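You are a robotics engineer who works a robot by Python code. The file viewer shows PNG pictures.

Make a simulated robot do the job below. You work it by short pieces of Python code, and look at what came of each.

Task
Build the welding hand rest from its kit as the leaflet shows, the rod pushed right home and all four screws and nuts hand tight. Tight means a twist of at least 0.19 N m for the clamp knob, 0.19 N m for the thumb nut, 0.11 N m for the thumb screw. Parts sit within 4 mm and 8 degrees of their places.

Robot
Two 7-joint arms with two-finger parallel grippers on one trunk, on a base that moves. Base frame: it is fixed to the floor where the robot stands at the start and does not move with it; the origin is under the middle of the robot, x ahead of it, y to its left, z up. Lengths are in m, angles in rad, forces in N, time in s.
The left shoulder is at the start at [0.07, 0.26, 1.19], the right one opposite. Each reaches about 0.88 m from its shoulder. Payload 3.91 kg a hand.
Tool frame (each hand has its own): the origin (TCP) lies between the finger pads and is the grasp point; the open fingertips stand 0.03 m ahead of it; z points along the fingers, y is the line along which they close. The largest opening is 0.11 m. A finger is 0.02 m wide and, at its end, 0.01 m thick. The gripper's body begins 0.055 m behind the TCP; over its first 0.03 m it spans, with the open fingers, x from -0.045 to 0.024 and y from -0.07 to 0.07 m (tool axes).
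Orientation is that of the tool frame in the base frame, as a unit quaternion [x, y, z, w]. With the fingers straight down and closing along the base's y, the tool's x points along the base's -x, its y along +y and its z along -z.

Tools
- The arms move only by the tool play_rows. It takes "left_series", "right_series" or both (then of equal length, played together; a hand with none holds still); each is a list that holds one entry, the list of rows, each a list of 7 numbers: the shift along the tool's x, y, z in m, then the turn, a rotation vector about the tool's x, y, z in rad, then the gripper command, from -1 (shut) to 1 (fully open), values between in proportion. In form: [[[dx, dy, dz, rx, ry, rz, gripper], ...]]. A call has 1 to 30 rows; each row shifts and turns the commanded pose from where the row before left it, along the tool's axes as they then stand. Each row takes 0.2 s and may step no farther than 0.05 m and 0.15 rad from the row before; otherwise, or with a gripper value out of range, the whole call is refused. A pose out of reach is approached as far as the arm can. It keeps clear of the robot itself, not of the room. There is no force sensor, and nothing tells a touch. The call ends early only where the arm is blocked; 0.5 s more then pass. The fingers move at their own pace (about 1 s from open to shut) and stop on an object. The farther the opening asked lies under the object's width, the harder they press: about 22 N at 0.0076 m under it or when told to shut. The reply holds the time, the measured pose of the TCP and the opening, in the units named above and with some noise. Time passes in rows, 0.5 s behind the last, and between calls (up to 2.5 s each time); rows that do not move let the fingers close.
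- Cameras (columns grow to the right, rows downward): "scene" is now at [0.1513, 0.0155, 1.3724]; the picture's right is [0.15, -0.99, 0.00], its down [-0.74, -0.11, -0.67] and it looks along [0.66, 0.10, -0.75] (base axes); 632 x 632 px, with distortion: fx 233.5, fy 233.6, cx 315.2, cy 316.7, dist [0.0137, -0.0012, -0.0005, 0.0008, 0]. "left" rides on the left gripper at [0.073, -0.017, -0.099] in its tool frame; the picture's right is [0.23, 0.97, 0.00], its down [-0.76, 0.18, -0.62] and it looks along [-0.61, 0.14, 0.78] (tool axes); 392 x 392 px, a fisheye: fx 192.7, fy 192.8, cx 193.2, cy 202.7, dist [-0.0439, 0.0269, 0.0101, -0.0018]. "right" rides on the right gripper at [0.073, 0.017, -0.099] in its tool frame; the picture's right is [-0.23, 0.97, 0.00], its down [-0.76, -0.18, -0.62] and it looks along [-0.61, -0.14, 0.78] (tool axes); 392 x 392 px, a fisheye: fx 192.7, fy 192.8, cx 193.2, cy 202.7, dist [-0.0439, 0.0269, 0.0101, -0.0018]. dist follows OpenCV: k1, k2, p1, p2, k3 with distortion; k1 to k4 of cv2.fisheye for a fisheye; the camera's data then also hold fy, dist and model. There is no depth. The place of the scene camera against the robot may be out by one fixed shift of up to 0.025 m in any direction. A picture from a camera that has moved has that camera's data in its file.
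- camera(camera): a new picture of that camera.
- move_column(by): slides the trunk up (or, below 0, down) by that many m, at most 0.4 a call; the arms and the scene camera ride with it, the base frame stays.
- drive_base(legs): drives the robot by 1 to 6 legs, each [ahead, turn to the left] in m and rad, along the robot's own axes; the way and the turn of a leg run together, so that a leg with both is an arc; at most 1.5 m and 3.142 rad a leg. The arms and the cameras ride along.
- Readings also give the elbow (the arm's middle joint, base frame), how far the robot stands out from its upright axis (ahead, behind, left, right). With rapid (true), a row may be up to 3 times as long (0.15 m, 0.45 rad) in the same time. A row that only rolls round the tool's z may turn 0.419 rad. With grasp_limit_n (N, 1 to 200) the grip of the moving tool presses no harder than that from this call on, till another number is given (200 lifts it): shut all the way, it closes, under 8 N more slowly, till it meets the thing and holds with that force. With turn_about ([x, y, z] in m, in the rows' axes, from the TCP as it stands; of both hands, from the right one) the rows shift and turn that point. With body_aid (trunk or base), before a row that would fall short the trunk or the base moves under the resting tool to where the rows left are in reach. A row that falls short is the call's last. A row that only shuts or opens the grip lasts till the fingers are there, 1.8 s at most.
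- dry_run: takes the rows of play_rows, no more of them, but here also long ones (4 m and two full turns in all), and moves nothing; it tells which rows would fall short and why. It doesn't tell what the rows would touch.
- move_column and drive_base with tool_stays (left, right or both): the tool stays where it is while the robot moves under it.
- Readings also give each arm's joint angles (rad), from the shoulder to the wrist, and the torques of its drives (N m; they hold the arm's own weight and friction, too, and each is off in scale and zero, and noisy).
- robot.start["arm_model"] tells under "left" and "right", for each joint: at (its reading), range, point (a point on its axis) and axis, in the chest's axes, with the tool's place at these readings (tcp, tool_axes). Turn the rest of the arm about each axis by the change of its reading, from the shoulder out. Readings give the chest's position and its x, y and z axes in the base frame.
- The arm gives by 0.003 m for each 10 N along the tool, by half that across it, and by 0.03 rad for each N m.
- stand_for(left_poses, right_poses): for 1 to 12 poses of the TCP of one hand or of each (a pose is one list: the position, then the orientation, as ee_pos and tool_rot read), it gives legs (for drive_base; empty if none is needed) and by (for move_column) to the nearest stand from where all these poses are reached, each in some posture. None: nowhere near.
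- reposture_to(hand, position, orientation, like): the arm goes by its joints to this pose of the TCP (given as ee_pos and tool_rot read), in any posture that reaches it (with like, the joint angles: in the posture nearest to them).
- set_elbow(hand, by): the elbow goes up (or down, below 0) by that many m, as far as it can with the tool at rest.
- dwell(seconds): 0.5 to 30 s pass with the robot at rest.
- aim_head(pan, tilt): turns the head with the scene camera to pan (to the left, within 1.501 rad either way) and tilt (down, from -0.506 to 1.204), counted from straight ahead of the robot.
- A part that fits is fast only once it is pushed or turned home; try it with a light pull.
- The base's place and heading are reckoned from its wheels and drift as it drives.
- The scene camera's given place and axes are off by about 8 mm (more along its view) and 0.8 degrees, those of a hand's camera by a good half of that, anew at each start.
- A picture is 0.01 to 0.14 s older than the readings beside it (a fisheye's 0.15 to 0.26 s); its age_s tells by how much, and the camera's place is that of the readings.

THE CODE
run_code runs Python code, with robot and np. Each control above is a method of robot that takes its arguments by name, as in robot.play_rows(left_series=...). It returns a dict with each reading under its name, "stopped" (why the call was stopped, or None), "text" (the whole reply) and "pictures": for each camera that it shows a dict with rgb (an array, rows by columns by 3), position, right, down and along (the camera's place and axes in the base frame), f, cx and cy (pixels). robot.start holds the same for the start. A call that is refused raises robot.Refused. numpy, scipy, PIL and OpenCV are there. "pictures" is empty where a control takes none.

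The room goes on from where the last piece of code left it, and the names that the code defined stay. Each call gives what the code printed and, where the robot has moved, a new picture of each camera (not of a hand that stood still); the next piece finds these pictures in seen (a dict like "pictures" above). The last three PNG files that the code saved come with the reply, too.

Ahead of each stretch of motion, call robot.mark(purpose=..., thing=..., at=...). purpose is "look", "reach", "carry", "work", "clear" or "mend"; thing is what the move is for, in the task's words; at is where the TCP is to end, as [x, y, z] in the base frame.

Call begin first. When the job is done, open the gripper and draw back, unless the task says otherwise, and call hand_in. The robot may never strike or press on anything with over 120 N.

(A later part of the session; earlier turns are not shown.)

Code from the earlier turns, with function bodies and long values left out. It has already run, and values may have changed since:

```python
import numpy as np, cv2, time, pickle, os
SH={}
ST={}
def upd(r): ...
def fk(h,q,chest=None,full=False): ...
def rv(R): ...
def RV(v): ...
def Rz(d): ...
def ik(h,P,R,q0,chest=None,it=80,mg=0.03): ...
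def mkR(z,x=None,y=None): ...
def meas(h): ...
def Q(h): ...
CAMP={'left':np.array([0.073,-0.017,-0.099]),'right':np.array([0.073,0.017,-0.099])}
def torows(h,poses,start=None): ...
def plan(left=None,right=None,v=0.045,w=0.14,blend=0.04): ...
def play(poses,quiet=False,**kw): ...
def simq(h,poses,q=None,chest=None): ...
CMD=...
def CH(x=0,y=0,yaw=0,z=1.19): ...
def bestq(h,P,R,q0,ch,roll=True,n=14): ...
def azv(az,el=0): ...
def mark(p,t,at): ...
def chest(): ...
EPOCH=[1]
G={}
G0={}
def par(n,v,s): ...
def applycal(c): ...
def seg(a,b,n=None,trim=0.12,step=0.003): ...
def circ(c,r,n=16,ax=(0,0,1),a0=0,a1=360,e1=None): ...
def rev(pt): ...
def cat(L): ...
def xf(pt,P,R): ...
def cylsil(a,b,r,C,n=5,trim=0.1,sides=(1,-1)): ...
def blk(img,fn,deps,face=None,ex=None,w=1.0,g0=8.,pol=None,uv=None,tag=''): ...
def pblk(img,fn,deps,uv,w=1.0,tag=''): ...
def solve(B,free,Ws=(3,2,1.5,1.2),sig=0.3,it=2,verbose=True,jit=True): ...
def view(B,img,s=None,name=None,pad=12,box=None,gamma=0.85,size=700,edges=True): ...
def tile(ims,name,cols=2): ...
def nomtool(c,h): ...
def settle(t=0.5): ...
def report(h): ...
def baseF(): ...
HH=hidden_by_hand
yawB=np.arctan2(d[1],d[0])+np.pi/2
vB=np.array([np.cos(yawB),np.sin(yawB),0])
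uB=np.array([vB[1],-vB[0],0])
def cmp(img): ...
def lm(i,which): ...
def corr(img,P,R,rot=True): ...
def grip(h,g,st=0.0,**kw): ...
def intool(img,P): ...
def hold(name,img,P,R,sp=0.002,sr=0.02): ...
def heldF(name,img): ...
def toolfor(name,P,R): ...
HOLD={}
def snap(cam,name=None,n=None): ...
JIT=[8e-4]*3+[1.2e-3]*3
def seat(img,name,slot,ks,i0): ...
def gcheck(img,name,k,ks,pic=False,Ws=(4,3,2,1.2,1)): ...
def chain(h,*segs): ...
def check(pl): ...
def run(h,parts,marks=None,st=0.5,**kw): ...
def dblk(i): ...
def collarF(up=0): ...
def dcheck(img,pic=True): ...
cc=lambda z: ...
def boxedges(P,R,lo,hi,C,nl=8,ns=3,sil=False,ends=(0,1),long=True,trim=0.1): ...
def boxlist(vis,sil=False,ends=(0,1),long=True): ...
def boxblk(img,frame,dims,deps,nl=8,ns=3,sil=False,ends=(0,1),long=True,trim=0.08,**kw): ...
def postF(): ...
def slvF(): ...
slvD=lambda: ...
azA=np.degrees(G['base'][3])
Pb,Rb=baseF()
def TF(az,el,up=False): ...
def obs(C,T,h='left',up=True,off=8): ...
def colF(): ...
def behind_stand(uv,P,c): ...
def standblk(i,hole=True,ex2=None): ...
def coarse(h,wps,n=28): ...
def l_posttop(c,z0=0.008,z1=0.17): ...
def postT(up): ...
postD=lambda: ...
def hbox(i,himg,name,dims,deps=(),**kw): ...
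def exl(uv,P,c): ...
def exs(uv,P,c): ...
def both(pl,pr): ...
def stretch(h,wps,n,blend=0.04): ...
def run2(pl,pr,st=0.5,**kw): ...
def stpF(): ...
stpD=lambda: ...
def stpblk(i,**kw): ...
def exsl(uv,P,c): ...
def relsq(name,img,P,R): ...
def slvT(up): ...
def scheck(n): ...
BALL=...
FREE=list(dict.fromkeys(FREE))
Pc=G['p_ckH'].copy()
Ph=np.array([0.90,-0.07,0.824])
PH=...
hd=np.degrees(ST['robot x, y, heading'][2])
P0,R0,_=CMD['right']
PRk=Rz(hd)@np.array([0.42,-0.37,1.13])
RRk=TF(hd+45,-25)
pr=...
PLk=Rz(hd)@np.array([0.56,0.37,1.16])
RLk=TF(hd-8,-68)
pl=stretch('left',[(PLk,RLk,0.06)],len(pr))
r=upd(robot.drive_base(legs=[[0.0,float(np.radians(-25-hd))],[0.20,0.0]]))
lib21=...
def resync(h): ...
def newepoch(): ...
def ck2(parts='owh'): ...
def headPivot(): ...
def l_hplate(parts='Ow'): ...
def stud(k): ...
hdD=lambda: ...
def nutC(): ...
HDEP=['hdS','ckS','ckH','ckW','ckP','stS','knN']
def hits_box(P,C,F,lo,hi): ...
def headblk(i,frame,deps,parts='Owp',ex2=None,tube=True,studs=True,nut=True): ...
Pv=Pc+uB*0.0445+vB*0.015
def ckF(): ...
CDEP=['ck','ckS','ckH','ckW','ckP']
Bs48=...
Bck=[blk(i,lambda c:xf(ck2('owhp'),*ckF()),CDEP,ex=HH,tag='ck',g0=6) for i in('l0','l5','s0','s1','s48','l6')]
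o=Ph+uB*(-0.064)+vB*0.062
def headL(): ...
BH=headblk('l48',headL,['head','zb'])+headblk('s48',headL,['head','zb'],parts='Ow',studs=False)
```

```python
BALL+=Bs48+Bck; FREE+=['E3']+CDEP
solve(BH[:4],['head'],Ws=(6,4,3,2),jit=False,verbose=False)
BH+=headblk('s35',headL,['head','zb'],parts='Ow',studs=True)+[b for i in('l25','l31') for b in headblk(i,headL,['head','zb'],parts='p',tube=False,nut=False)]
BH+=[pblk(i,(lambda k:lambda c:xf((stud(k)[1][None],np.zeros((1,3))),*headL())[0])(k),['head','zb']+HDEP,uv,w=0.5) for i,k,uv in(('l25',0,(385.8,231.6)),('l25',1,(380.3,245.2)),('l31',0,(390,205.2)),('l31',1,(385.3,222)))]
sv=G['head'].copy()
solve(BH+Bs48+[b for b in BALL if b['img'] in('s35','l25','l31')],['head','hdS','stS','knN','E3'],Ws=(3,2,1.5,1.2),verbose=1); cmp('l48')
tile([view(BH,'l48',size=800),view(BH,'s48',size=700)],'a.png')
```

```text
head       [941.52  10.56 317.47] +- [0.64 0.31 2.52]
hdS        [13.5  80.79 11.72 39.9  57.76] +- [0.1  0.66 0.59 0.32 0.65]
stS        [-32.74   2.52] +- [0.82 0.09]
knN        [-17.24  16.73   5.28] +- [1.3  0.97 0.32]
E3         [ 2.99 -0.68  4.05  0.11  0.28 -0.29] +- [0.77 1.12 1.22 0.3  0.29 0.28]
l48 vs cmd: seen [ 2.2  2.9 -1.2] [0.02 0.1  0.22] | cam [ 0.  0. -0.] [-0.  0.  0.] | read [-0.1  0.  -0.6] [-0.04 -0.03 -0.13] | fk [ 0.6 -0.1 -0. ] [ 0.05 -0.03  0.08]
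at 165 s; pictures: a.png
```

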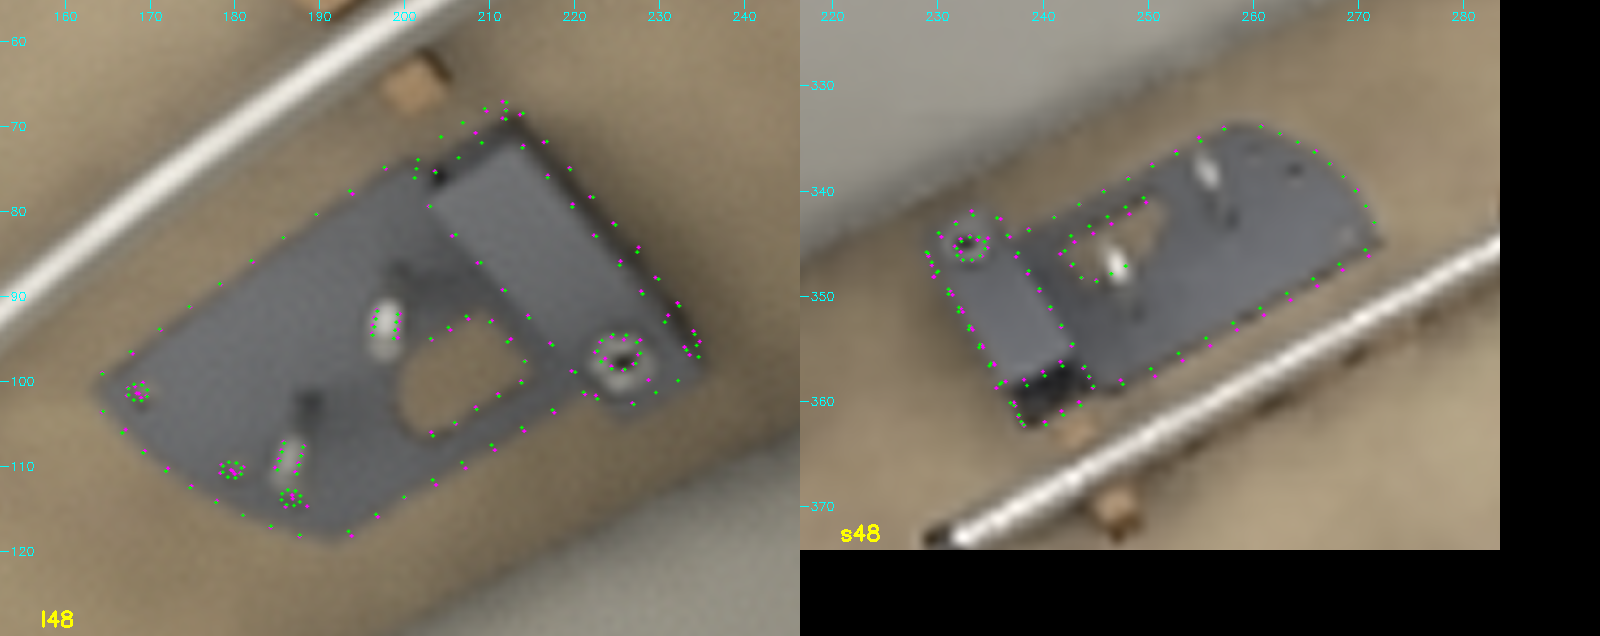

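```python
def headgrasp():
    Po,Ro=headL(); az=np.degrees(G['head'][2]); R_=TF(az,-77); tip=Po+Ro@np.array([0,0,0.028]); tip[2]=0.8295; return tip-R_[:,2]*0.03,R_
PH,RH=headgrasp(); print(PH)
Pc_,Rc_=corr('l48',PH,RH); P0,R0,_=CMD['left']
w=[(Pc_-Rc_[:,2]*0.16,Rz(-18)@Rc_,0.045,0.05),(Pc_-Rc_[:,2]*0.06,Rc_,0.045)]
print(robot.dry_run(left_series=[torows('left',coarse('left',w+[(Pc_,Rc_)]))])['text']); print(np.round(simq('left',plan(left=w+[(Pc_,Rc_)])['left'])[::2],2))
run('left',chain('left',(w,dict(v=0.04))),{0:('reach','head',PH)})
snap('left','l49',30); snap('scene','s49')
B49=headblk('l49',headL,['head','zb'])
solve(B49,[],Ws=(5,3,2),verbose=False); cmp('l49')
tile([view(B49,'l49',size=1000,edges=False)],'a.png',1)
```

```text
[ 0.9085 -0.0003  0.8587]
every row is in reach
[[ 1.48  0.96 -1.55  1.85 -1.26 -0.31  2.32  0.  ]
 [ 1.4   0.86 -1.59  1.69 -1.24 -0.37  2.49  0.  ]
 [ 1.3   0.75 -1.61  1.45 -1.2  -0.38  2.63  0.  ]
 [ 1.18  0.62 -1.63  1.13 -1.08 -0.37  2.71  0.  ]
 [ 1.08  0.47 -1.66  0.75 -0.92 -0.27  2.6   0.  ]]
left P [ 0.8931 -0.0054  0.9191] err mm [-0.3  2.   0.7] (read [0.2 1.4 0.4] ) rot err deg [-0.01  0.01  0.1 ] gap 0.0453 
   q [ 1.12  0.56 -1.59  0.98 -1.04 -0.37  2.7 ] tq [26.13  3.61  8.65  1.12  0.15 -0.07 -0.02]
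l49 vs cmd: seen [ 2.3  2.8 -1.9] [-0.2   0.2   0.11] | cam [-0.   1.6  0.8] [-0.07  0.06  0.11] | read [0.2 1.4 0.4] [-0.2   0.15  0.08] | fk [0.  1.3 1.3] [-0.01  0.01  0.14]
at 168 s; pictures: scene, left, a.png
```

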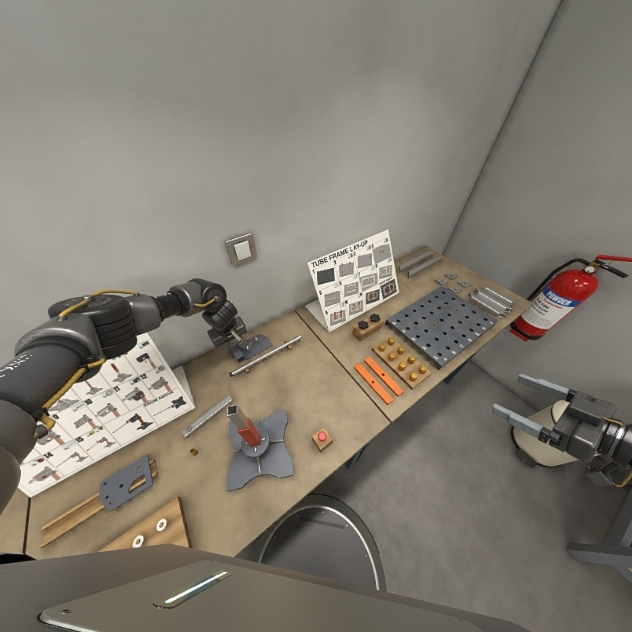

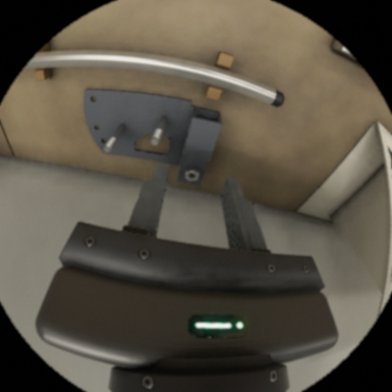

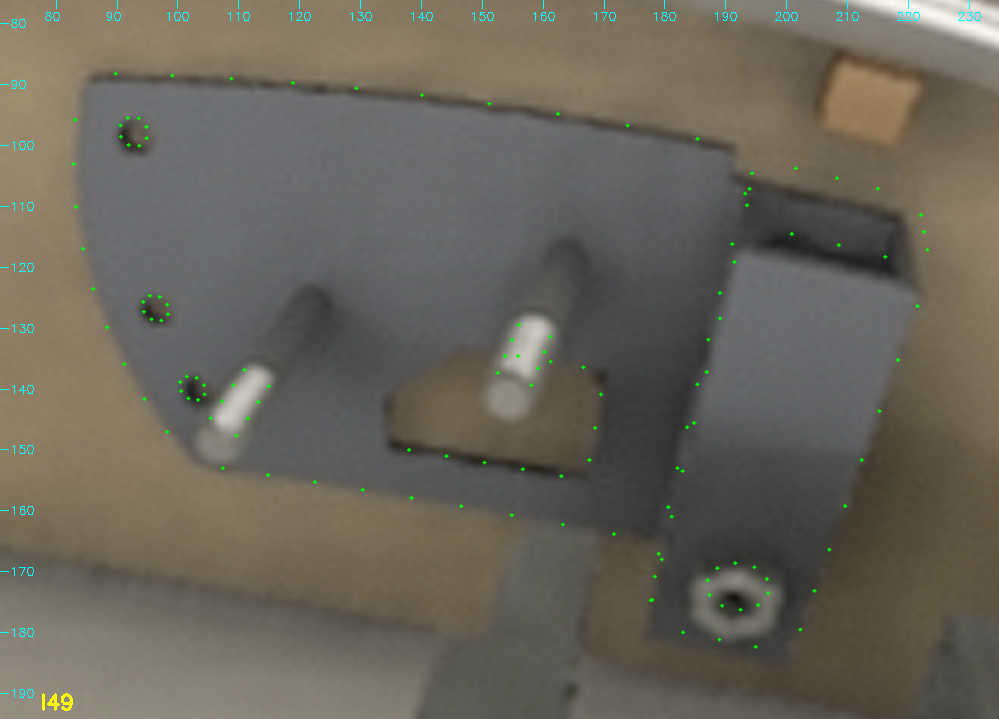

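```python
par('hdS',[0.0130,0.083,0.0085,0.039,0.061],[0.0004,0.005,0.0015,0.003,0.005]); par('stS',[-0.038,0.0038],[0.005,0.001]); par('knN',[-0.019,0.014,0.0078],[0.003,0.004,0.002])
def hp_(i,fn,uv,w=1): return pblk(i,lambda c:xf((np.atleast_2d(fn()),np.zeros((1,3))),*headL())[0],['head','zb']+HDEP,uv,w=w,tag='pt')
ht=lambda:G['hdS'][0]; Lt=lambda:G['hdS'][1]
Z49=lambda X,Y:(71+X/6.08,76.2+Y/6.08)
PT=[hp_('l49',lambda:[-ht(),ht(),Lt()],Z49(736,249)),hp_('l49',lambda:[-ht(),-ht(),Lt()],Z49(918,292)),hp_('l49',lambda:[-ht(),ht(),0],Z49(648,638)),hp_('l49',lambda:[-ht(),-ht(),0],Z49(787,662)),hp_('l49',lambda:[ht(),-ht(),Lt()],Z49(902,214),0.6),
hp_('l49',nutC,Z49(735,603)),hp_('l49',lambda:stud(0)[1],Z49(508,398)),hp_('l49',lambda:stud(1)[1],Z49(215,446)),hp_('l49',lambda:stud(0)[0],Z49(566,259),0.4),hp_('l49',lambda:stud(1)[0],Z49(312,303),0.4),
hp_('l48',nutC,(225.5,98.0)),hp_('l48',lambda:stud(0)[1],(197.7,95.7)),hp_('l48',lambda:stud(1)[1],(185.8,111.3)),hp_('l48',lambda:[-ht(),ht(),0],(225.8,105)),hp_('l48',lambda:[-ht(),-ht(),0],(235.5,98.6)),hp_('l48',lambda:[-ht(),ht(),Lt()],(203.2,79)),hp_('l48',lambda:[-ht(),-ht(),Lt()],(212.5,72)),
hp_('s48',nutC,(232.6,345)),hp_('s35',nutC,(415.3,315),0.6)]+[hp_(i,(lambda k:lambda:stud(k)[1])(k),uv,0.6) for i,k,uv in(('l25',0,(385.5,230.8)),('l25',1,(380,244.5)),('l31',0,(389.6,204.5)),('l31',1,(385,221.3)))]
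BH=[b for i in('l48','l49') for b in headblk(i,headL,['head','zb'],tube=False,studs=False,nut=False)]+headblk('s48',headL,['head','zb'],parts='O',tube=False,studs=False,nut=False)+[b for i in('l25','l31') for b in headblk(i,headL,['head','zb'],parts='p',tube=False,nut=False,studs=False)]
anch=Bs48+[b for b in BALL if b['img'] in('s35','l25','l31')]
solve(PT+BH+anch,['head','hdS','stS','knN','E3'],Ws=(2,1.5),verbose=False)
BH+=[b for i in('l48','l49') for b in headblk(i,headL,['head','zb'])[1:]]
solve(PT+BH+anch+Bck,['head','hdS','stS','knN','E3']+CDEP,Ws=(1.5,1.2,1),verbose=1); cmp('l48'); cmp('l49')
tile([view(PT+BH,'l49',size=1000)],'a.png',1)
```

```text
head       [944.68  11.26 325.11] +- [0.54 0.48 2.12]
hdS        [13.35 80.27 10.15 39.51 61.92] +- [0.06 0.3  0.43 0.16 0.37]
stS        [-34.75   3.19] +- [0.46 0.1 ]
knN        [-20.81  19.03   7.68] +- [0.76 0.66 0.18]
E3         [ 1.89 -1.35  2.93  0.06  0.34 -0.42] +- [0.68 1.11 1.27 0.29 0.29 0.28]
ck         [599.46 291.51 833.9  299.17] +- [0.36 0.36 0.58 1.94]
ckS        [ 23.89  25.82 -58.99  93.15] +- [0.15 0.16 0.16 0.18]
ckH        [ 44.79 -16.11   4.45   3.74] +- [0.14 0.15 0.08 0.08]
ckW        [ -9.89  29.99 -22.07 -47.28] +- [0.16 3.   0.18 0.16]
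ckP        [ 79.93  14.39  77.68 -21.99  70.8  -39.8    2.97] +- [0.21 0.22 0.18 0.19 0.2  0.2  0.05]
l48 vs cmd: seen [ 1.5  2.  -1.3] [0.04 0.07 0.22] | cam [ 0.  0. -0.] [-0.  0.  0.] | read [-0.1  0.  -0.6] [-0.04 -0.03 -0.13] | fk [ 0.6 -0.1 -0. ] [ 0.05 -0.03  0.08]
l49 vs cmd: seen [ 1.5  1.6 -1. ] [-0.12  0.07  0.23] | cam [-0.   1.6  0.8] [-0.07  0.06  0.11] | read [0.2 1.4 0.4] [-0.2   0.15  0.08] | fk [0.  1.3 1.3] [-0.01  0.01  0.14]
at 168 s; pictures: a.png
```

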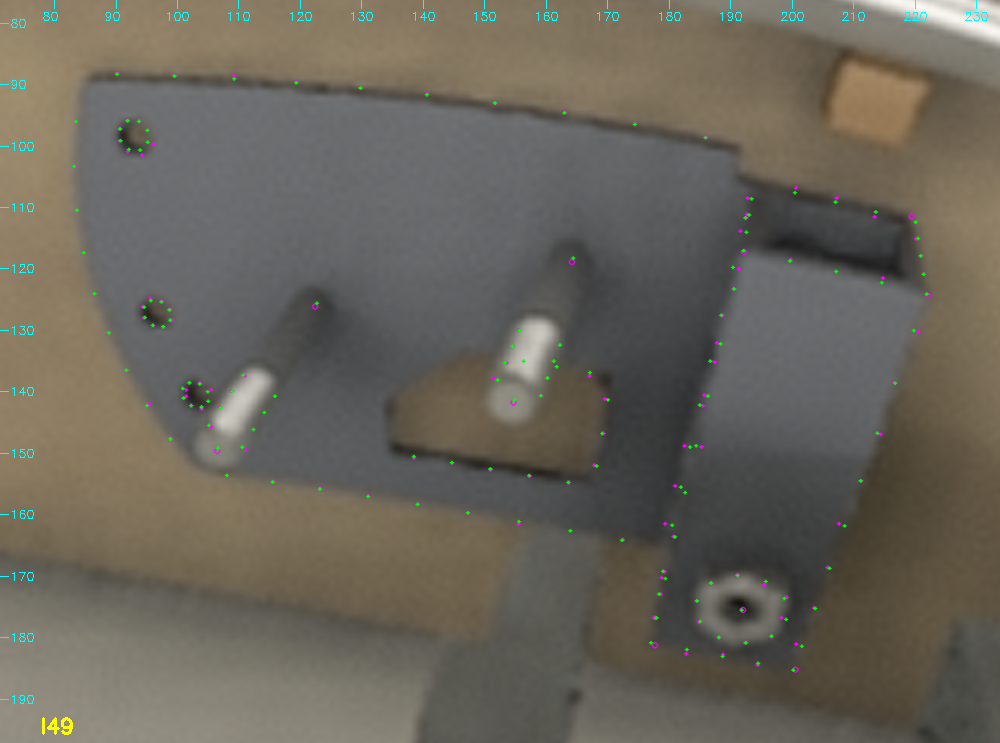

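```python
PH,RH=headgrasp(); Pc_,Rc_=corr('l49',PH,RH)
run('left',chain('left',([(Pc_-Rc_[:,2]*0.025,Rc_,0.04,0.01),(Pc_,Rc_,0.04)],dict(v=0.012))))
snap('left','l50',20); B50=headblk('l50',headL,['head','zb']); solve(B50,[],Ws=(4,3,2,1.2),verbose=False); cmp('l50'); d=intool('l50',PH)*1000; print(d)
if abs(d[1])<1.5 and abs(d[2])<2.5:
    grip('left',0.0,st=0.5); snap('left','l51',24)
    hold('hh','l50',*headL(),sp=0.002,sr=0.02)
    def hheadblk(i,himg,**kw):
        if 'j_'+himg not in G: par('j_'+himg,np.zeros(6),JIT)
        return headblk(i,lambda:heldF('hh',himg),['hh','j_'+himg],**kw)
    B51=hheadblk('l51','l51'); solve(B51,['hh'],Ws=(3,2,1.2),jit=False); print(G0['hh']*1000)
    tile([view(B51,'l51',size=900)],'a.png',1)
```

```text
left P [ 0.9105 -0.001   0.8603] err mm [0.2 0.4 0.5] (read [1.1 0.1 0.8] ) rot err deg [-0.1   0.07  0.21] gap 0.0403 
   q [ 1.04  0.4  -1.62  0.56 -0.89 -0.23  2.49] tq [26.29  3.46  5.69  0.21  0.2  -0.06 -0.03]
l50 vs cmd: seen [ 1.3 -0.8 -0.3] [-0.17  0.16  0.37] | cam [ 0.5 -0.1  0.8] [-0.15  0.1   0.21] | read [1.1 0.1 0.8] [-0.15  0.16  0.13] | fk [ 0.2 -0.9  1.2] [-0.18  0.06  0.28]
[-0.7662  2.2271  0.9627]
at 171 s; pictures: scene, left
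```

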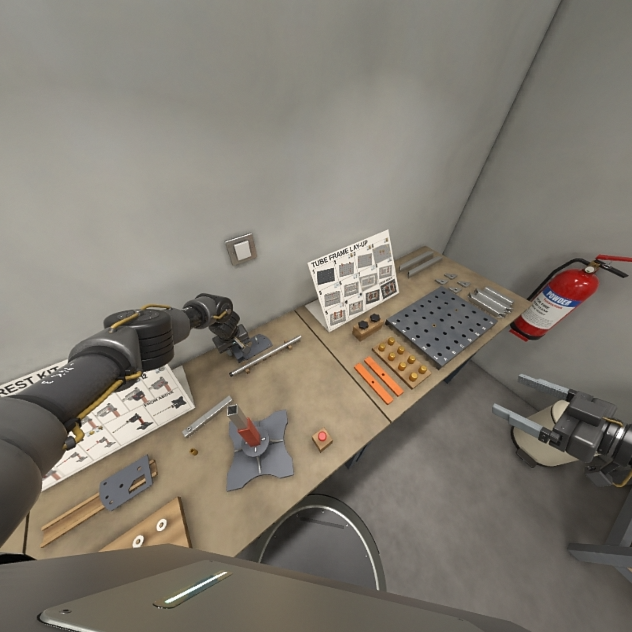

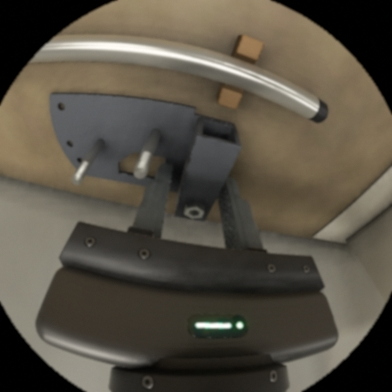

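```python
P0,R0,_=CMD['left']; play({'left':[(P0+R0@np.array([0,0.0024,0.0008]),R0,0.035)]},True); grip('left',0.0,st=0)
def hheadblk(i,himg,**kw):
    if 'j_'+himg not in G: par('j_'+himg,np.zeros(6),JIT)
    return headblk(i,lambda:heldF('hh',himg),['hh','j_'+himg],**kw)
hold('hh','l50',*headL(),sp=0.002,sr=0.03); G['hh'][1]-=0.0022; G0['hh']=G['hh'].copy()
P0,R0,_=CMD['left']
run('left',chain('left',([(P0+[-0.003,-0.001,0.012],None)],dict(v=0.006)),([(P0+[-0.03,-0.008,0.085],Rz(-8)@R0)],dict(v=0.02))),{0:('carry','head',Pb+[-0.02,0,0.22])})
snap('left','l51',24)
B51=hheadblk('l51','l51'); solve(B51,['hh'],Ws=(5,3,2,1.2),jit=False); print(G0['hh']*1000)
tile([view(B51,'l51',size=900)],'a.png',1)
```

```text
left P [0.909  0.0023 0.8608] err mm [-0.6  1.4  1.8] (read [ 0.7 -0.8  0.7] ) rot err deg [-0.18  0.08  0.29] gap 0.0268 
   q [ 1.04  0.41 -1.61  0.59 -0.89 -0.24  2.5 ] tq [25.81  3.53  5.26 -0.42  0.   -0.19  0.  ]
left P [ 0.8807 -0.0037  0.9438] err mm [ 1.   3.4 -0.2] (read [ 2.8  2.3 -1. ] ) rot err deg [ 0.01  0.15 -0.04] gap 0.0268 
   q [ 1.17  0.64 -1.63  1.16 -1.07 -0.38  2.67] tq [28.73  3.39 11.49  1.19  0.36 -0.12  0.02]
hh         [-28.48   0.91  33.02  -2.26   0.25  -8.25] +- [0.12 0.09 0.19 1.72 2.38 1.23]
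  l51 hplate 51/63 0.37 | htube 28/42 0.60 | studs 15/16 0.41 | nut 8/10 0.52
[-28.9608  -0.0452  33.4983   0.       0.       0.    ]
at 175 s; pictures: scene, left, a.png
```

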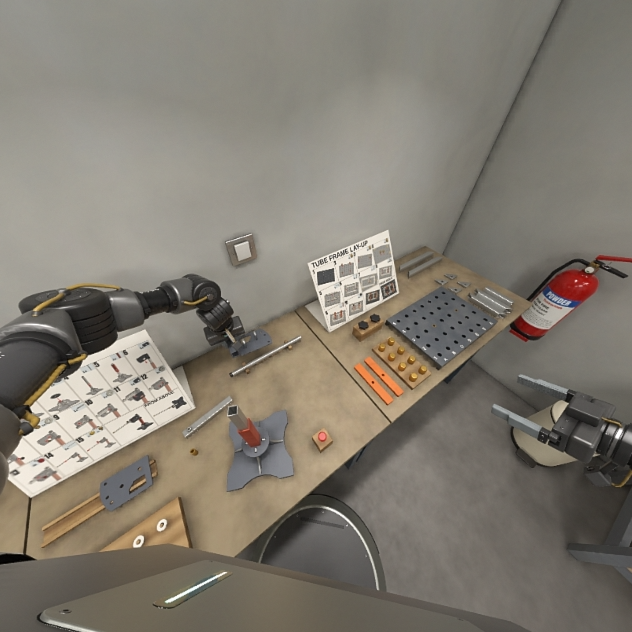

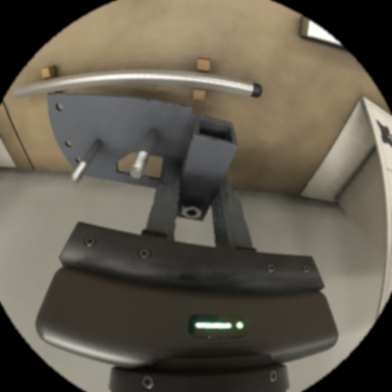

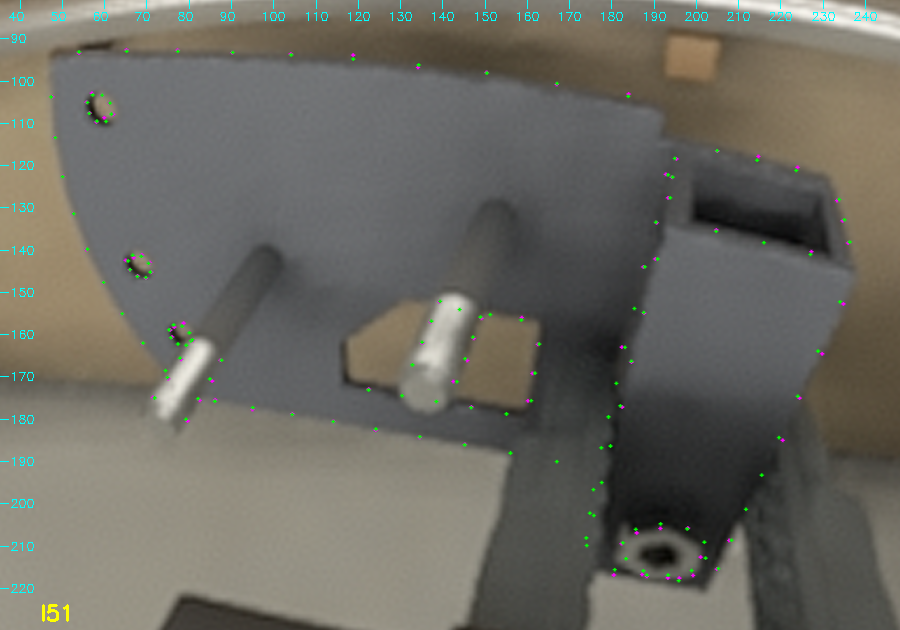

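```python
BALL+=PT+BH; FREE+=['head','hdS','stS','knN']
r=upd(robot.drive_base(legs=[[-0.20,0.0]])); print(r['stopped']); settle(); newepoch(); print(ST['robot x, y, heading'],ST['chest position']); report('left'); report('right')
snap('scene','s52')
Bs52=standblk('s52',False,ex2=lambda uv,P,c:np.zeros(len(uv),bool))+lm('s52',['washA','washB','nutA','nutB']); solve(Bs52,['E4'],Ws=(4,3,2,1.2))
def headT(up):
    P_,R_=baseF(); return P_+[0,0,0.0562+G['slvS'][1]+up],R_
Pt,Rt=toolfor('hh',*headT(0.112)); print(Pt,Rt[:,2])
qh,m=bestq('left',Pt,Rt,np.array([0.05,-0.15,-0.65,2.2,1.2,-0.5,2.4]),chest()); print(qh,m)
Pm=np.array([0.535,0.075,1.215]); qm,m=bestq('left',Pm,Rt,qh,chest()); print(qm,m)
def headpts(P_,R_):
    x=G['hh']; Rh=R_@RV(x[3:])@HOLD['hh']; return P_+R_@x[:3]+np.array([[0,0,0],[0,0,0.08],[0.01,0.13,0.088],[0.01,0.11,0],[-0.035,0.085,0.046]])@Rh.T
for t in np.linspace(0,1,9):
    P_,R_,pts,_=fk('left',Q('left')*(1-t)+qm*t,None,True); H=headpts(P_,R_); print('%.2f'%t,np.round(P_,3),np.round(R_[:,2],2),'cam',np.round(P_+R_@CAMP['left'],2),'tip',np.round(H[2],2),'low %.3f'%H[:,2].min(),'post d %.3f'%np.linalg.norm((H-Pb)[:,:2],axis=1).min())
```

```text
None
[0.001, 0.0011, -0.452] [0.0005, 0.0009, 1.4276]
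left P [0.7003 0.0838 0.9435] err mm [-0.7  0.3 -0. ] (read [0.1 0.  0.2] ) rot err deg [-0.01 -0.03  0.09] gap 0.0268 
   q [ 1.17  0.64 -1.63  1.16 -1.07 -0.38  2.67] tq [28.71  3.58 11.35  1.12  0.35 -0.09  0.02]
right P [ 0.2146 -0.5149  1.1283] err mm [-0.   0.2 -0.8] (read [-0.2  0.2  0.9] ) rot err deg [-0.02 -0.05  0.02] gap 0.1 
   q [-0.26  1.52 -0.49  2.14  0.1   0.11  1.04] tq [ 7.1  16.31  6.74  2.43  1.75  0.66 -0.05]
E4         [ 6.9   0.36  0.88  0.08  0.37 -0.44] +- [1.21 1.39 1.53 0.3  0.3  0.29]
  s52 plate 47/56 0.27 | collar 19/28 0.16 | washA 16/16 0.18 | washB 16/16 0.13 | nutA 16/16 0.16 | nutB 16/16 0.12
[ 0.5279 -0.0316  1.171 ] [ 0.9698 -0.0973 -0.2236]
[ 0.0145 -0.166  -0.6298  2.28    1.2494 -0.4923  2.2932] 0.21668563166788646
[-0.1018 -0.4014 -0.0167  2.5133  0.5814 -0.8218  2.3335] -0.013716956056239968
0.00 [0.702 0.083 0.943] [ 0.22  0.04 -0.97] cam [0.61 0.05 1.02] tip [ 0.67 -0.05  0.91] low 0.907 post d 0.121
0.12 [ 0.618 -0.097  0.94 ] [ 0.18 -0.34 -0.92] cam [ 0.53 -0.09  1.03] tip [ 0.57 -0.23  0.96] low 0.914 post d 0.074
0.25 [ 0.527 -0.237  0.997] [ 0.12 -0.68 -0.73] cam [ 0.44 -0.19  1.08] tip [ 0.48 -0.35  1.07] low 0.975 post d 0.221
0.38 [ 0.466 -0.319  1.098] [ 0.12 -0.9  -0.43] cam [ 0.39 -0.25  1.16] tip [ 0.43 -0.4   1.21] low 1.080 post d 0.314
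0.50 [ 0.455 -0.335  1.207] [ 0.23 -0.96 -0.12] cam [ 0.37 -0.26  1.26] tip [ 0.45 -0.38  1.35] low 1.193 post d 0.304
0.62 [ 0.489 -0.289  1.285] [ 0.46 -0.88  0.09] cam [ 0.4  -0.22  1.33] tip [ 0.52 -0.28  1.43] low 1.270 post d 0.220
0.75 [ 0.54  -0.193  1.308] [ 0.72 -0.68  0.13] cam [ 0.44 -0.14  1.36] tip [ 0.6  -0.14  1.43] low 1.287 post d 0.098
0.88 [ 0.567 -0.065  1.273] [ 0.92 -0.4   0.02] cam [ 0.48 -0.03  1.35] tip [0.63 0.03 1.36] low 1.246 post d 0.052
1.00 [0.543 0.071 1.206] [ 0.97 -0.09 -0.21] cam [0.46 0.09 1.3 ] tip [0.59 0.2  1.26] low 1.172 post d 0.103
at 178 s; pictures: scene, right, left
```

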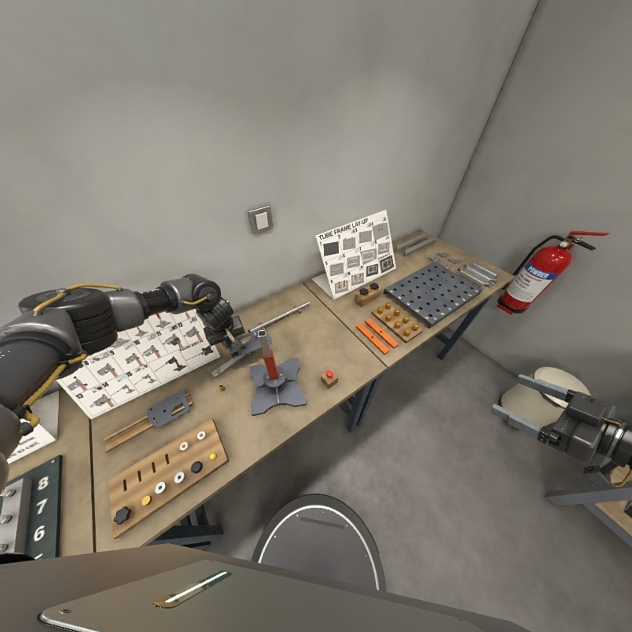

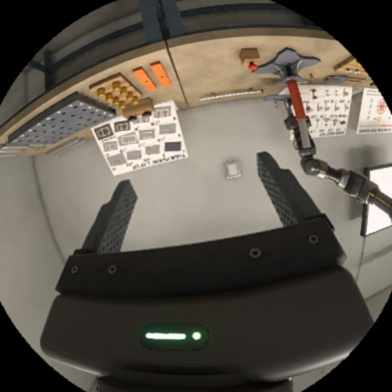

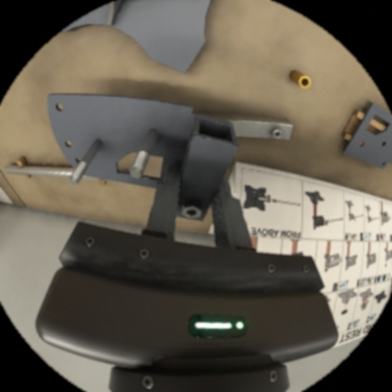

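```python
import inspect
import types,dis
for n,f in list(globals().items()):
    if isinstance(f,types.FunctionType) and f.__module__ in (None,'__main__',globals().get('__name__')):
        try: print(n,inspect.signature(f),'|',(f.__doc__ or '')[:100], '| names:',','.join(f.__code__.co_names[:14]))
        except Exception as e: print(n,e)
np.set_printoptions(precision=4,suppress=True,linewidth=160)
print(list(G.keys()))
```

```text
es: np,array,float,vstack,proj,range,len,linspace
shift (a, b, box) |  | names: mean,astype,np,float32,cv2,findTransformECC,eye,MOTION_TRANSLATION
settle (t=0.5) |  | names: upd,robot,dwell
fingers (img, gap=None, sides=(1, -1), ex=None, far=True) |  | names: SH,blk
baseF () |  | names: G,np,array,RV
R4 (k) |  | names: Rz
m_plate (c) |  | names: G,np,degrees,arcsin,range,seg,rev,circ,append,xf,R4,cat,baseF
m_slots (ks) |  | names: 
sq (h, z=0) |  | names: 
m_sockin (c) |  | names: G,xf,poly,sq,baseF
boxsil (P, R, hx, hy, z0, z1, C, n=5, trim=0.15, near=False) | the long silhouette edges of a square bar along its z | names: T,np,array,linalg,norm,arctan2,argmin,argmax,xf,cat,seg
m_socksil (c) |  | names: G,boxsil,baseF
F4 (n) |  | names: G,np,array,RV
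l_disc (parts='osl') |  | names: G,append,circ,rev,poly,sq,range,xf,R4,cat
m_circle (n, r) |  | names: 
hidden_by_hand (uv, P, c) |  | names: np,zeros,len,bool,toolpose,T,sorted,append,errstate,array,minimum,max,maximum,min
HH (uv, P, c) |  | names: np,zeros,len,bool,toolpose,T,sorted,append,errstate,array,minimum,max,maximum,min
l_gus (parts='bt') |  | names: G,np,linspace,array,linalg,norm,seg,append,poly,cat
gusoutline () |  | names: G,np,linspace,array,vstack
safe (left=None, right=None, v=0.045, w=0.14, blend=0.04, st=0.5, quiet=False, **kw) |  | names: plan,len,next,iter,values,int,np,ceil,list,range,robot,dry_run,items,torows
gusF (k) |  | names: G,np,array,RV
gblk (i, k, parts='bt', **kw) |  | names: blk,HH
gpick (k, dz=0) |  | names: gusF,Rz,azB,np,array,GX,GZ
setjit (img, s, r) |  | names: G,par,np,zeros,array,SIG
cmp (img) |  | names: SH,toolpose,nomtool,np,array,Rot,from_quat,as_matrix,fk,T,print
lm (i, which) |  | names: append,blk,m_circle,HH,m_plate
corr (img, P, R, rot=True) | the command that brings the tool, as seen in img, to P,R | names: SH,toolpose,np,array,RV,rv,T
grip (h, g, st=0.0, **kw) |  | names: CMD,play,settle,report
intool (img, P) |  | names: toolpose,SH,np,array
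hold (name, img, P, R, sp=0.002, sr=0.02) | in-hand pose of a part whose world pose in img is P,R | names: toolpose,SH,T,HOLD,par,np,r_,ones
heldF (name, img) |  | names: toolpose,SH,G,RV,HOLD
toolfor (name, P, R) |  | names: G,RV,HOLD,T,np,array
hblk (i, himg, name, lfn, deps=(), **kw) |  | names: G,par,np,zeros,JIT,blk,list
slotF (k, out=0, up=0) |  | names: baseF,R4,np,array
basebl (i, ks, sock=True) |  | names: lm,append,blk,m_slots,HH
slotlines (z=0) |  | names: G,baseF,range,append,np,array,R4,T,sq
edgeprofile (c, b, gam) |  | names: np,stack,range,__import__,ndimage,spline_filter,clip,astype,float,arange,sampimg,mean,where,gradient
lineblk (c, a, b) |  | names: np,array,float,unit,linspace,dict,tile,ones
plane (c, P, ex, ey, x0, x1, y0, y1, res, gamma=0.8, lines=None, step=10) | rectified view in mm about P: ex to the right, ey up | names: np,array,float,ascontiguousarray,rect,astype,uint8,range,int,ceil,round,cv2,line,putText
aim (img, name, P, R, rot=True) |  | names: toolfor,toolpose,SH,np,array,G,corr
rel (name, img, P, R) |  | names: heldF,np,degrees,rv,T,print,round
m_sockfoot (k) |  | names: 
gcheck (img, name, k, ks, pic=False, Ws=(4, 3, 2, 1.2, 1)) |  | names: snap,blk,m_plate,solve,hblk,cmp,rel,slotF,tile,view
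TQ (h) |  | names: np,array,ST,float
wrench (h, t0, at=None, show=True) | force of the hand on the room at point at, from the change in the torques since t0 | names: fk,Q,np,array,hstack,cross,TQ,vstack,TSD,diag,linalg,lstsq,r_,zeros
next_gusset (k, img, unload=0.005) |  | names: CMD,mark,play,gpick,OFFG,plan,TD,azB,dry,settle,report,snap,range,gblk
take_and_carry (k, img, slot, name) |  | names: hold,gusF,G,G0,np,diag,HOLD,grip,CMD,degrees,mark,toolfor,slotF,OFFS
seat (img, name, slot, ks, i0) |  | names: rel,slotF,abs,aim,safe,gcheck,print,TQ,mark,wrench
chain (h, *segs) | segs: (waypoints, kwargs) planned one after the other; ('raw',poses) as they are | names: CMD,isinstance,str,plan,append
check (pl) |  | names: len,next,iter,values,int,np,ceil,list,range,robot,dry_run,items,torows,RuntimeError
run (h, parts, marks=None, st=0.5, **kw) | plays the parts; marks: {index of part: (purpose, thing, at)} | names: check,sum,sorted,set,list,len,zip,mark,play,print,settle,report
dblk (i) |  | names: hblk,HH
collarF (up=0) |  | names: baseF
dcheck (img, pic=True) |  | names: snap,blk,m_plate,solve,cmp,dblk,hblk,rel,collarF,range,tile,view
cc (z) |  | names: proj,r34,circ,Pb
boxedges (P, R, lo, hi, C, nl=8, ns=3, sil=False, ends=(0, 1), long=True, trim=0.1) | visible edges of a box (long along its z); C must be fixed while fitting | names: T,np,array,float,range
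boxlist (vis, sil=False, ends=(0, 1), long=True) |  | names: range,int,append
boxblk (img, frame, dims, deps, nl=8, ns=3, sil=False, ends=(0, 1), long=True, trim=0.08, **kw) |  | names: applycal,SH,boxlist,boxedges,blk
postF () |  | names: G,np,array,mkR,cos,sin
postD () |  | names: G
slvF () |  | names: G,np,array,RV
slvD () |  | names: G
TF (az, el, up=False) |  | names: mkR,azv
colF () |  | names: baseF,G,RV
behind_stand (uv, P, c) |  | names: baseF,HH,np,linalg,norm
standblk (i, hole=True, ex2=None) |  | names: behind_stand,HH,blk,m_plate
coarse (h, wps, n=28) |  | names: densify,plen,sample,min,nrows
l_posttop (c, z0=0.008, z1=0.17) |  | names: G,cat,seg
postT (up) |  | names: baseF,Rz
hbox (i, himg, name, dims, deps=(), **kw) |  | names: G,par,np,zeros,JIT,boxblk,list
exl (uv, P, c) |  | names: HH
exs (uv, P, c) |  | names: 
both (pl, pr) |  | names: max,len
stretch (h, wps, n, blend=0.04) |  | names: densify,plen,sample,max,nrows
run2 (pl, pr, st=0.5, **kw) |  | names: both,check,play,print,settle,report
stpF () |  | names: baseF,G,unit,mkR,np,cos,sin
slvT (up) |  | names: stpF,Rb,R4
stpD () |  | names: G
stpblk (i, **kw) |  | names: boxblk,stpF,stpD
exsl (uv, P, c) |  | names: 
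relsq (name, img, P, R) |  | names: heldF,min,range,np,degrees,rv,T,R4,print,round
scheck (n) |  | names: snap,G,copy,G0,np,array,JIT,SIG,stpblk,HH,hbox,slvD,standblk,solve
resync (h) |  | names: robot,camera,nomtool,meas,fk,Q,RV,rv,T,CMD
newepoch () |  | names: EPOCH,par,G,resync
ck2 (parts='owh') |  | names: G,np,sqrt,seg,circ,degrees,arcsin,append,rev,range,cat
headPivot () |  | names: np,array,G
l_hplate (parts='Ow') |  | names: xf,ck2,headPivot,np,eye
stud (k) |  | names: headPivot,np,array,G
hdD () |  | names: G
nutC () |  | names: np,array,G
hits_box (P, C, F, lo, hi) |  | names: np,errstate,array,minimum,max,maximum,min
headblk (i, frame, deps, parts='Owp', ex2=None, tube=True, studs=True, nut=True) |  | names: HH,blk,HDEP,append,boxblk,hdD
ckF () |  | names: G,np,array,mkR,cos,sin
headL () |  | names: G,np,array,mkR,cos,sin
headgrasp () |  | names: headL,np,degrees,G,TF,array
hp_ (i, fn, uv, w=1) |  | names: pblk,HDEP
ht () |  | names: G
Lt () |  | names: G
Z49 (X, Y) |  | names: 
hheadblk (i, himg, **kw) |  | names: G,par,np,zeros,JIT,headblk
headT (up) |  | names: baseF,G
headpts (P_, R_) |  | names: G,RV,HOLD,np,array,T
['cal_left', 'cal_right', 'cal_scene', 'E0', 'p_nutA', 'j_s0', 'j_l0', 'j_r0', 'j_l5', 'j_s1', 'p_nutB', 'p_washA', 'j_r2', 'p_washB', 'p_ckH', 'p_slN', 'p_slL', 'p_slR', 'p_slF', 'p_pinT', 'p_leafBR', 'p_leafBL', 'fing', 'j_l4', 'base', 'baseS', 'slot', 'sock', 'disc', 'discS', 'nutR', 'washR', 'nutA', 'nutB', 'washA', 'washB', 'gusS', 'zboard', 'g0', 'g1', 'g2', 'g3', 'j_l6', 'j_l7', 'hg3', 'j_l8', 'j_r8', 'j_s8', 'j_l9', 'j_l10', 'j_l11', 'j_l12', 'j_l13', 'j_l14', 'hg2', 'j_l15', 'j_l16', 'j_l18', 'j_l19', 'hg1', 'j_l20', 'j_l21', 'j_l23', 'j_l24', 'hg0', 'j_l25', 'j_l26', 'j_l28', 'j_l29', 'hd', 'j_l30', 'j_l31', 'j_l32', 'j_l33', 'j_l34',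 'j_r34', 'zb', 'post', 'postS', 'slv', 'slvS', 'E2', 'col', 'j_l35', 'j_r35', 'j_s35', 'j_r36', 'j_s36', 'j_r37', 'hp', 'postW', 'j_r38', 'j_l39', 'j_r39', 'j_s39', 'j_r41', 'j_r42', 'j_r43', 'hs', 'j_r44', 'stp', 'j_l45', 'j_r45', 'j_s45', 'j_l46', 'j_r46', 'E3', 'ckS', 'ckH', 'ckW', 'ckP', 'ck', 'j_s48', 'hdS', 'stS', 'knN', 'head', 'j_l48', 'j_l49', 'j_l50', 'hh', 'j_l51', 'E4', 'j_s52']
at 178 s; pictures: none, as the robot has not moved
```

```python
fs=[(n,f) for n,f in globals().items() if isinstance(f,types.FunctionType) and f.__module__ in (None,'__main__',globals().get('__name__'))]
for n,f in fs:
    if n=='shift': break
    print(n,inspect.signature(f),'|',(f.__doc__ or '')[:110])
from PIL import Image
for k in ['scene','left']:
    snap(k,'tmp_'+k)
    im=np.clip(SH['tmp_'+k]['rgb'],0,255).astype(np.uint8)
    Image.fromarray(im).resize((1100,1100),Image.LANCZOS).save('now_%s.png'%k)
print(CMD)
```

```text
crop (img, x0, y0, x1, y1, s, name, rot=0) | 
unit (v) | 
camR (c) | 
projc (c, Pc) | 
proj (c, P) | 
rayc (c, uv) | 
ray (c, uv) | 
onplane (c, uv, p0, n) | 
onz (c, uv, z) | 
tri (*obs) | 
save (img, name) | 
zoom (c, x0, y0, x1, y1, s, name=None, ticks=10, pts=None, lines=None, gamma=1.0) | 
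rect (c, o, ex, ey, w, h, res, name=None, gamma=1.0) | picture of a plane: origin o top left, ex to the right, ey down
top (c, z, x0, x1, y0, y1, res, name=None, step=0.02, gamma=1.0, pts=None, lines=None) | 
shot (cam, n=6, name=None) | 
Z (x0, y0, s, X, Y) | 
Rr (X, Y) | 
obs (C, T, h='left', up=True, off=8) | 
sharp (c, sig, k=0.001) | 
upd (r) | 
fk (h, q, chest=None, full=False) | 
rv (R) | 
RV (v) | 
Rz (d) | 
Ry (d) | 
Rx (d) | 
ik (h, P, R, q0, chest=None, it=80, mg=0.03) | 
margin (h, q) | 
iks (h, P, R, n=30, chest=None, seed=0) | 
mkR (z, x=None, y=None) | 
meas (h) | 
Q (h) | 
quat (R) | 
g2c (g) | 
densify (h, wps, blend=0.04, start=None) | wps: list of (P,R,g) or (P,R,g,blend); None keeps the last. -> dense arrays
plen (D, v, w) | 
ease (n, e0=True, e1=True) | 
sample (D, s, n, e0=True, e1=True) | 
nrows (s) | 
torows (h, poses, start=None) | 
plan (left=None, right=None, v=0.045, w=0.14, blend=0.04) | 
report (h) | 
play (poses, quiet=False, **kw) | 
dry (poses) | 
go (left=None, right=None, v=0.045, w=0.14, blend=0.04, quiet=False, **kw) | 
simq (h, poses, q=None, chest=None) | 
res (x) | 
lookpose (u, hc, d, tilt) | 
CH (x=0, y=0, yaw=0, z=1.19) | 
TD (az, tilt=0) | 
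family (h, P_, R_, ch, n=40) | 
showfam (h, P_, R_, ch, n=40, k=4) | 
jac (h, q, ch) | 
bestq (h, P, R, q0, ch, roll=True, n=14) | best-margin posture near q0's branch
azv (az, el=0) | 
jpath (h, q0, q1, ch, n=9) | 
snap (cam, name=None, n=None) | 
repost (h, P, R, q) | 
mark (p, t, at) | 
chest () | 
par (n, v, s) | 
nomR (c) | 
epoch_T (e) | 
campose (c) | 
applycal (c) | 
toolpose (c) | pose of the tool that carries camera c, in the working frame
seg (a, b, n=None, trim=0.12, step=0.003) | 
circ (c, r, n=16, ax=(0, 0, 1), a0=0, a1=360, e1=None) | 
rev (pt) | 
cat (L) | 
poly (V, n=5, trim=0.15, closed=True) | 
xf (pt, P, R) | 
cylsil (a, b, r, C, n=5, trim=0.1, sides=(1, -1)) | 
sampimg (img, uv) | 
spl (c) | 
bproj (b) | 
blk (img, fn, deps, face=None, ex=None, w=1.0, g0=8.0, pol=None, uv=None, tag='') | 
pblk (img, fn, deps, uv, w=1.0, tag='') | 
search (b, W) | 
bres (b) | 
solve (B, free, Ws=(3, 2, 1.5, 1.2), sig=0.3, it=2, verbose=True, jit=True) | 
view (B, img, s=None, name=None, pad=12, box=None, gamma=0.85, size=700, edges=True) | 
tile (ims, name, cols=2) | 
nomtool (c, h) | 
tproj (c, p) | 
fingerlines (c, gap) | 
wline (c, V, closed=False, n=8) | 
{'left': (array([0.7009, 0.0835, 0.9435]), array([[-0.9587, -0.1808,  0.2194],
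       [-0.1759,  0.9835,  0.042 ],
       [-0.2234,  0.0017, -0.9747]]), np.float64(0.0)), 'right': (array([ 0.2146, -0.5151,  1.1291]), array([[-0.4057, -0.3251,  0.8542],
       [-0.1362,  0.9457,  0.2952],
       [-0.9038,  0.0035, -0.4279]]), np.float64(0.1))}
at 178 s; pictures: now_scene.png, now_left.png
```

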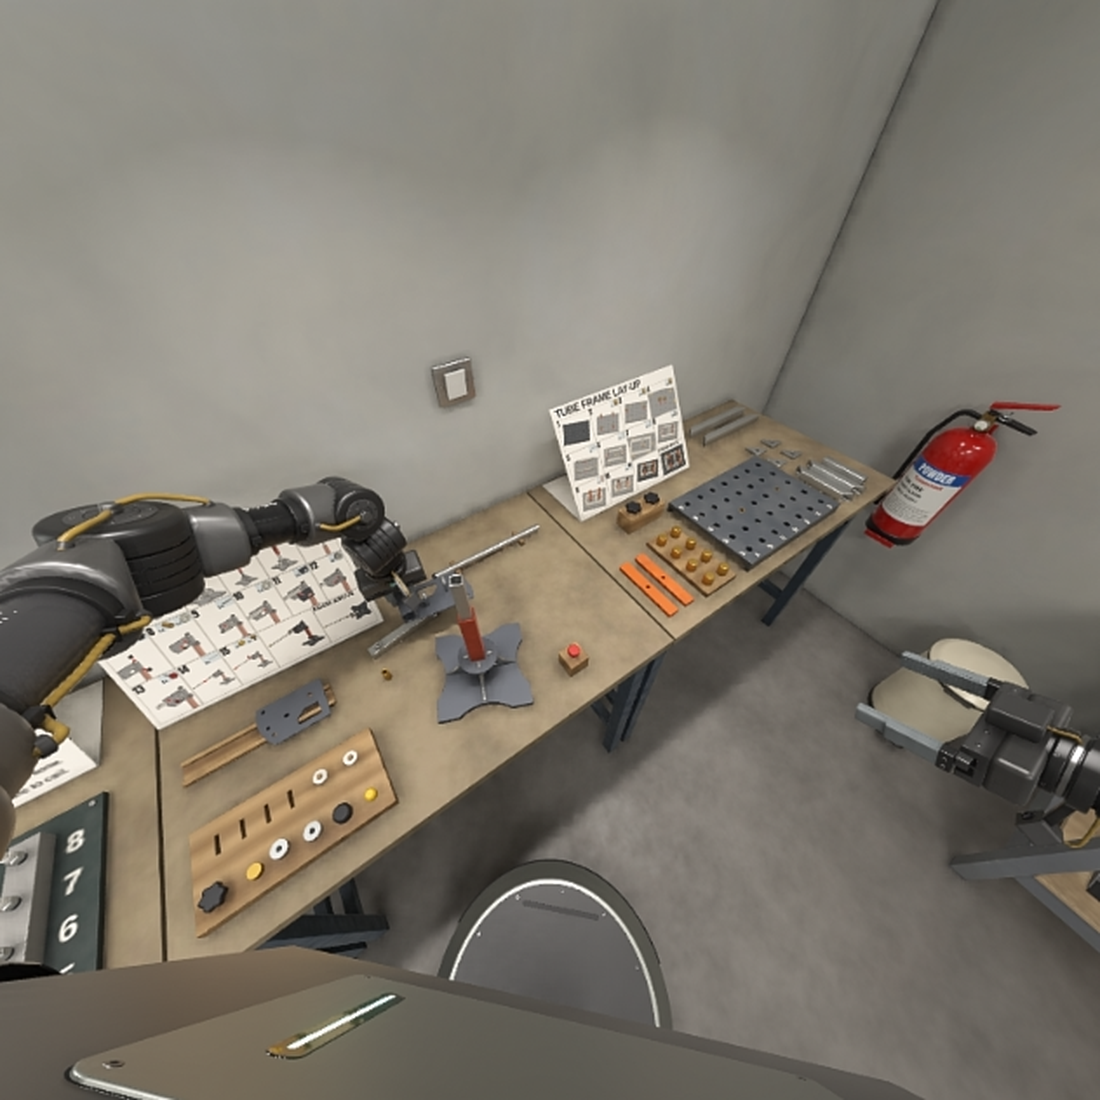

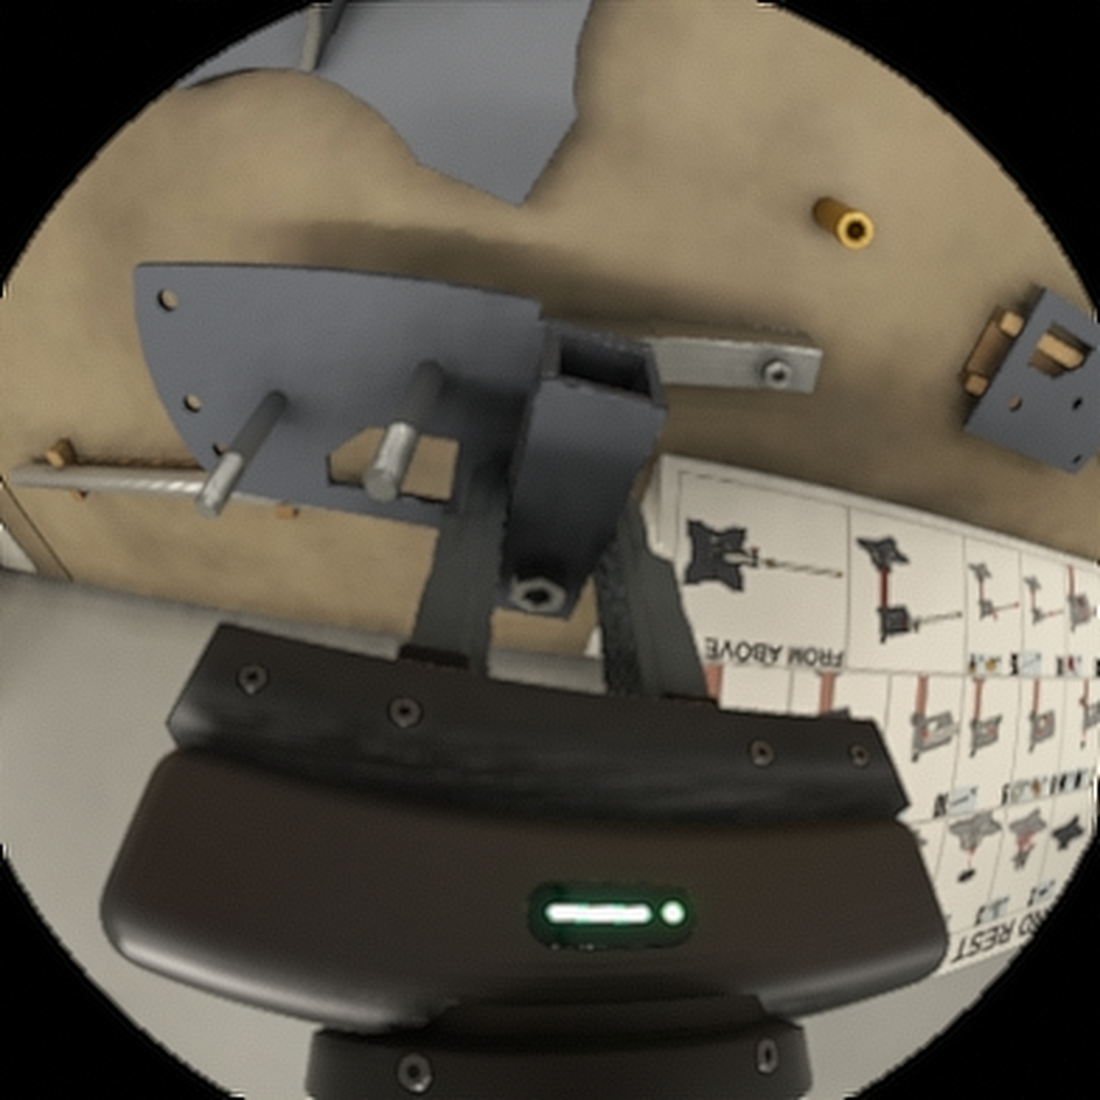

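```python
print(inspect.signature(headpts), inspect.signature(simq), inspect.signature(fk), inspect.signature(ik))
ch=chest(); print(ch)
q0=Q('left'); print(q0)
Pt,Rt=toolfor('hh',*headT(0.112)); print(Pt,Rt)
out=fk('left',q0,ch,True); print(type(out),len(out),[np.shape(o) for o in out])
print(np.shape(headpts(Pt,Rt))); print(headpts(Pt,Rt))
print(robot.start['arm_model']['left'])
```

```text
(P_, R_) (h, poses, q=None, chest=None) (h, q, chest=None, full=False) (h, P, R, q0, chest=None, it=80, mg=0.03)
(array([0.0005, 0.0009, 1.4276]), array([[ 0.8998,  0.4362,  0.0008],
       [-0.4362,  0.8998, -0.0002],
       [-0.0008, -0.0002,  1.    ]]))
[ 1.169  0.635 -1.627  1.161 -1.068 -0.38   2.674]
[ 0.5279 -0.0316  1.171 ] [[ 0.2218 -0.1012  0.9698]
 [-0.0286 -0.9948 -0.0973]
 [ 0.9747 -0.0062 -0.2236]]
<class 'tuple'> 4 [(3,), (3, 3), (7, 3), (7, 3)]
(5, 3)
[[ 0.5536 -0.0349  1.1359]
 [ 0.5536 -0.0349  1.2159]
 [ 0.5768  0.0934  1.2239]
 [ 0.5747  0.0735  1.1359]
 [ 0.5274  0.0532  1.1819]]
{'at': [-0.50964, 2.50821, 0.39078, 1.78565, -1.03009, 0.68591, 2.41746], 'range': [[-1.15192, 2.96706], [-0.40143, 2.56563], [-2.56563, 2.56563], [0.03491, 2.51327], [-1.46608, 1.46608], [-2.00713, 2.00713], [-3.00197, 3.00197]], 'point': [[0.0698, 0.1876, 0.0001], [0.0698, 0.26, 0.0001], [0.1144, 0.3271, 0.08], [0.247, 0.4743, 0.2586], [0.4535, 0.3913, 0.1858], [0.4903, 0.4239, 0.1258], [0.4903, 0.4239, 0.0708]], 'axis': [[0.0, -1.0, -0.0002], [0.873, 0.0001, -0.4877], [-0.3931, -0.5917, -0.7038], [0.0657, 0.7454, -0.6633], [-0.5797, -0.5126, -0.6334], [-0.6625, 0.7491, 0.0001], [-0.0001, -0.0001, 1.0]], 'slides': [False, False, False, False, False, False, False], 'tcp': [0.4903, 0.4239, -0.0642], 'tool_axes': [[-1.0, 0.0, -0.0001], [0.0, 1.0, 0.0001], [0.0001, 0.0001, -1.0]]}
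at 178 s; pictures: none, as the robot has not moved
```

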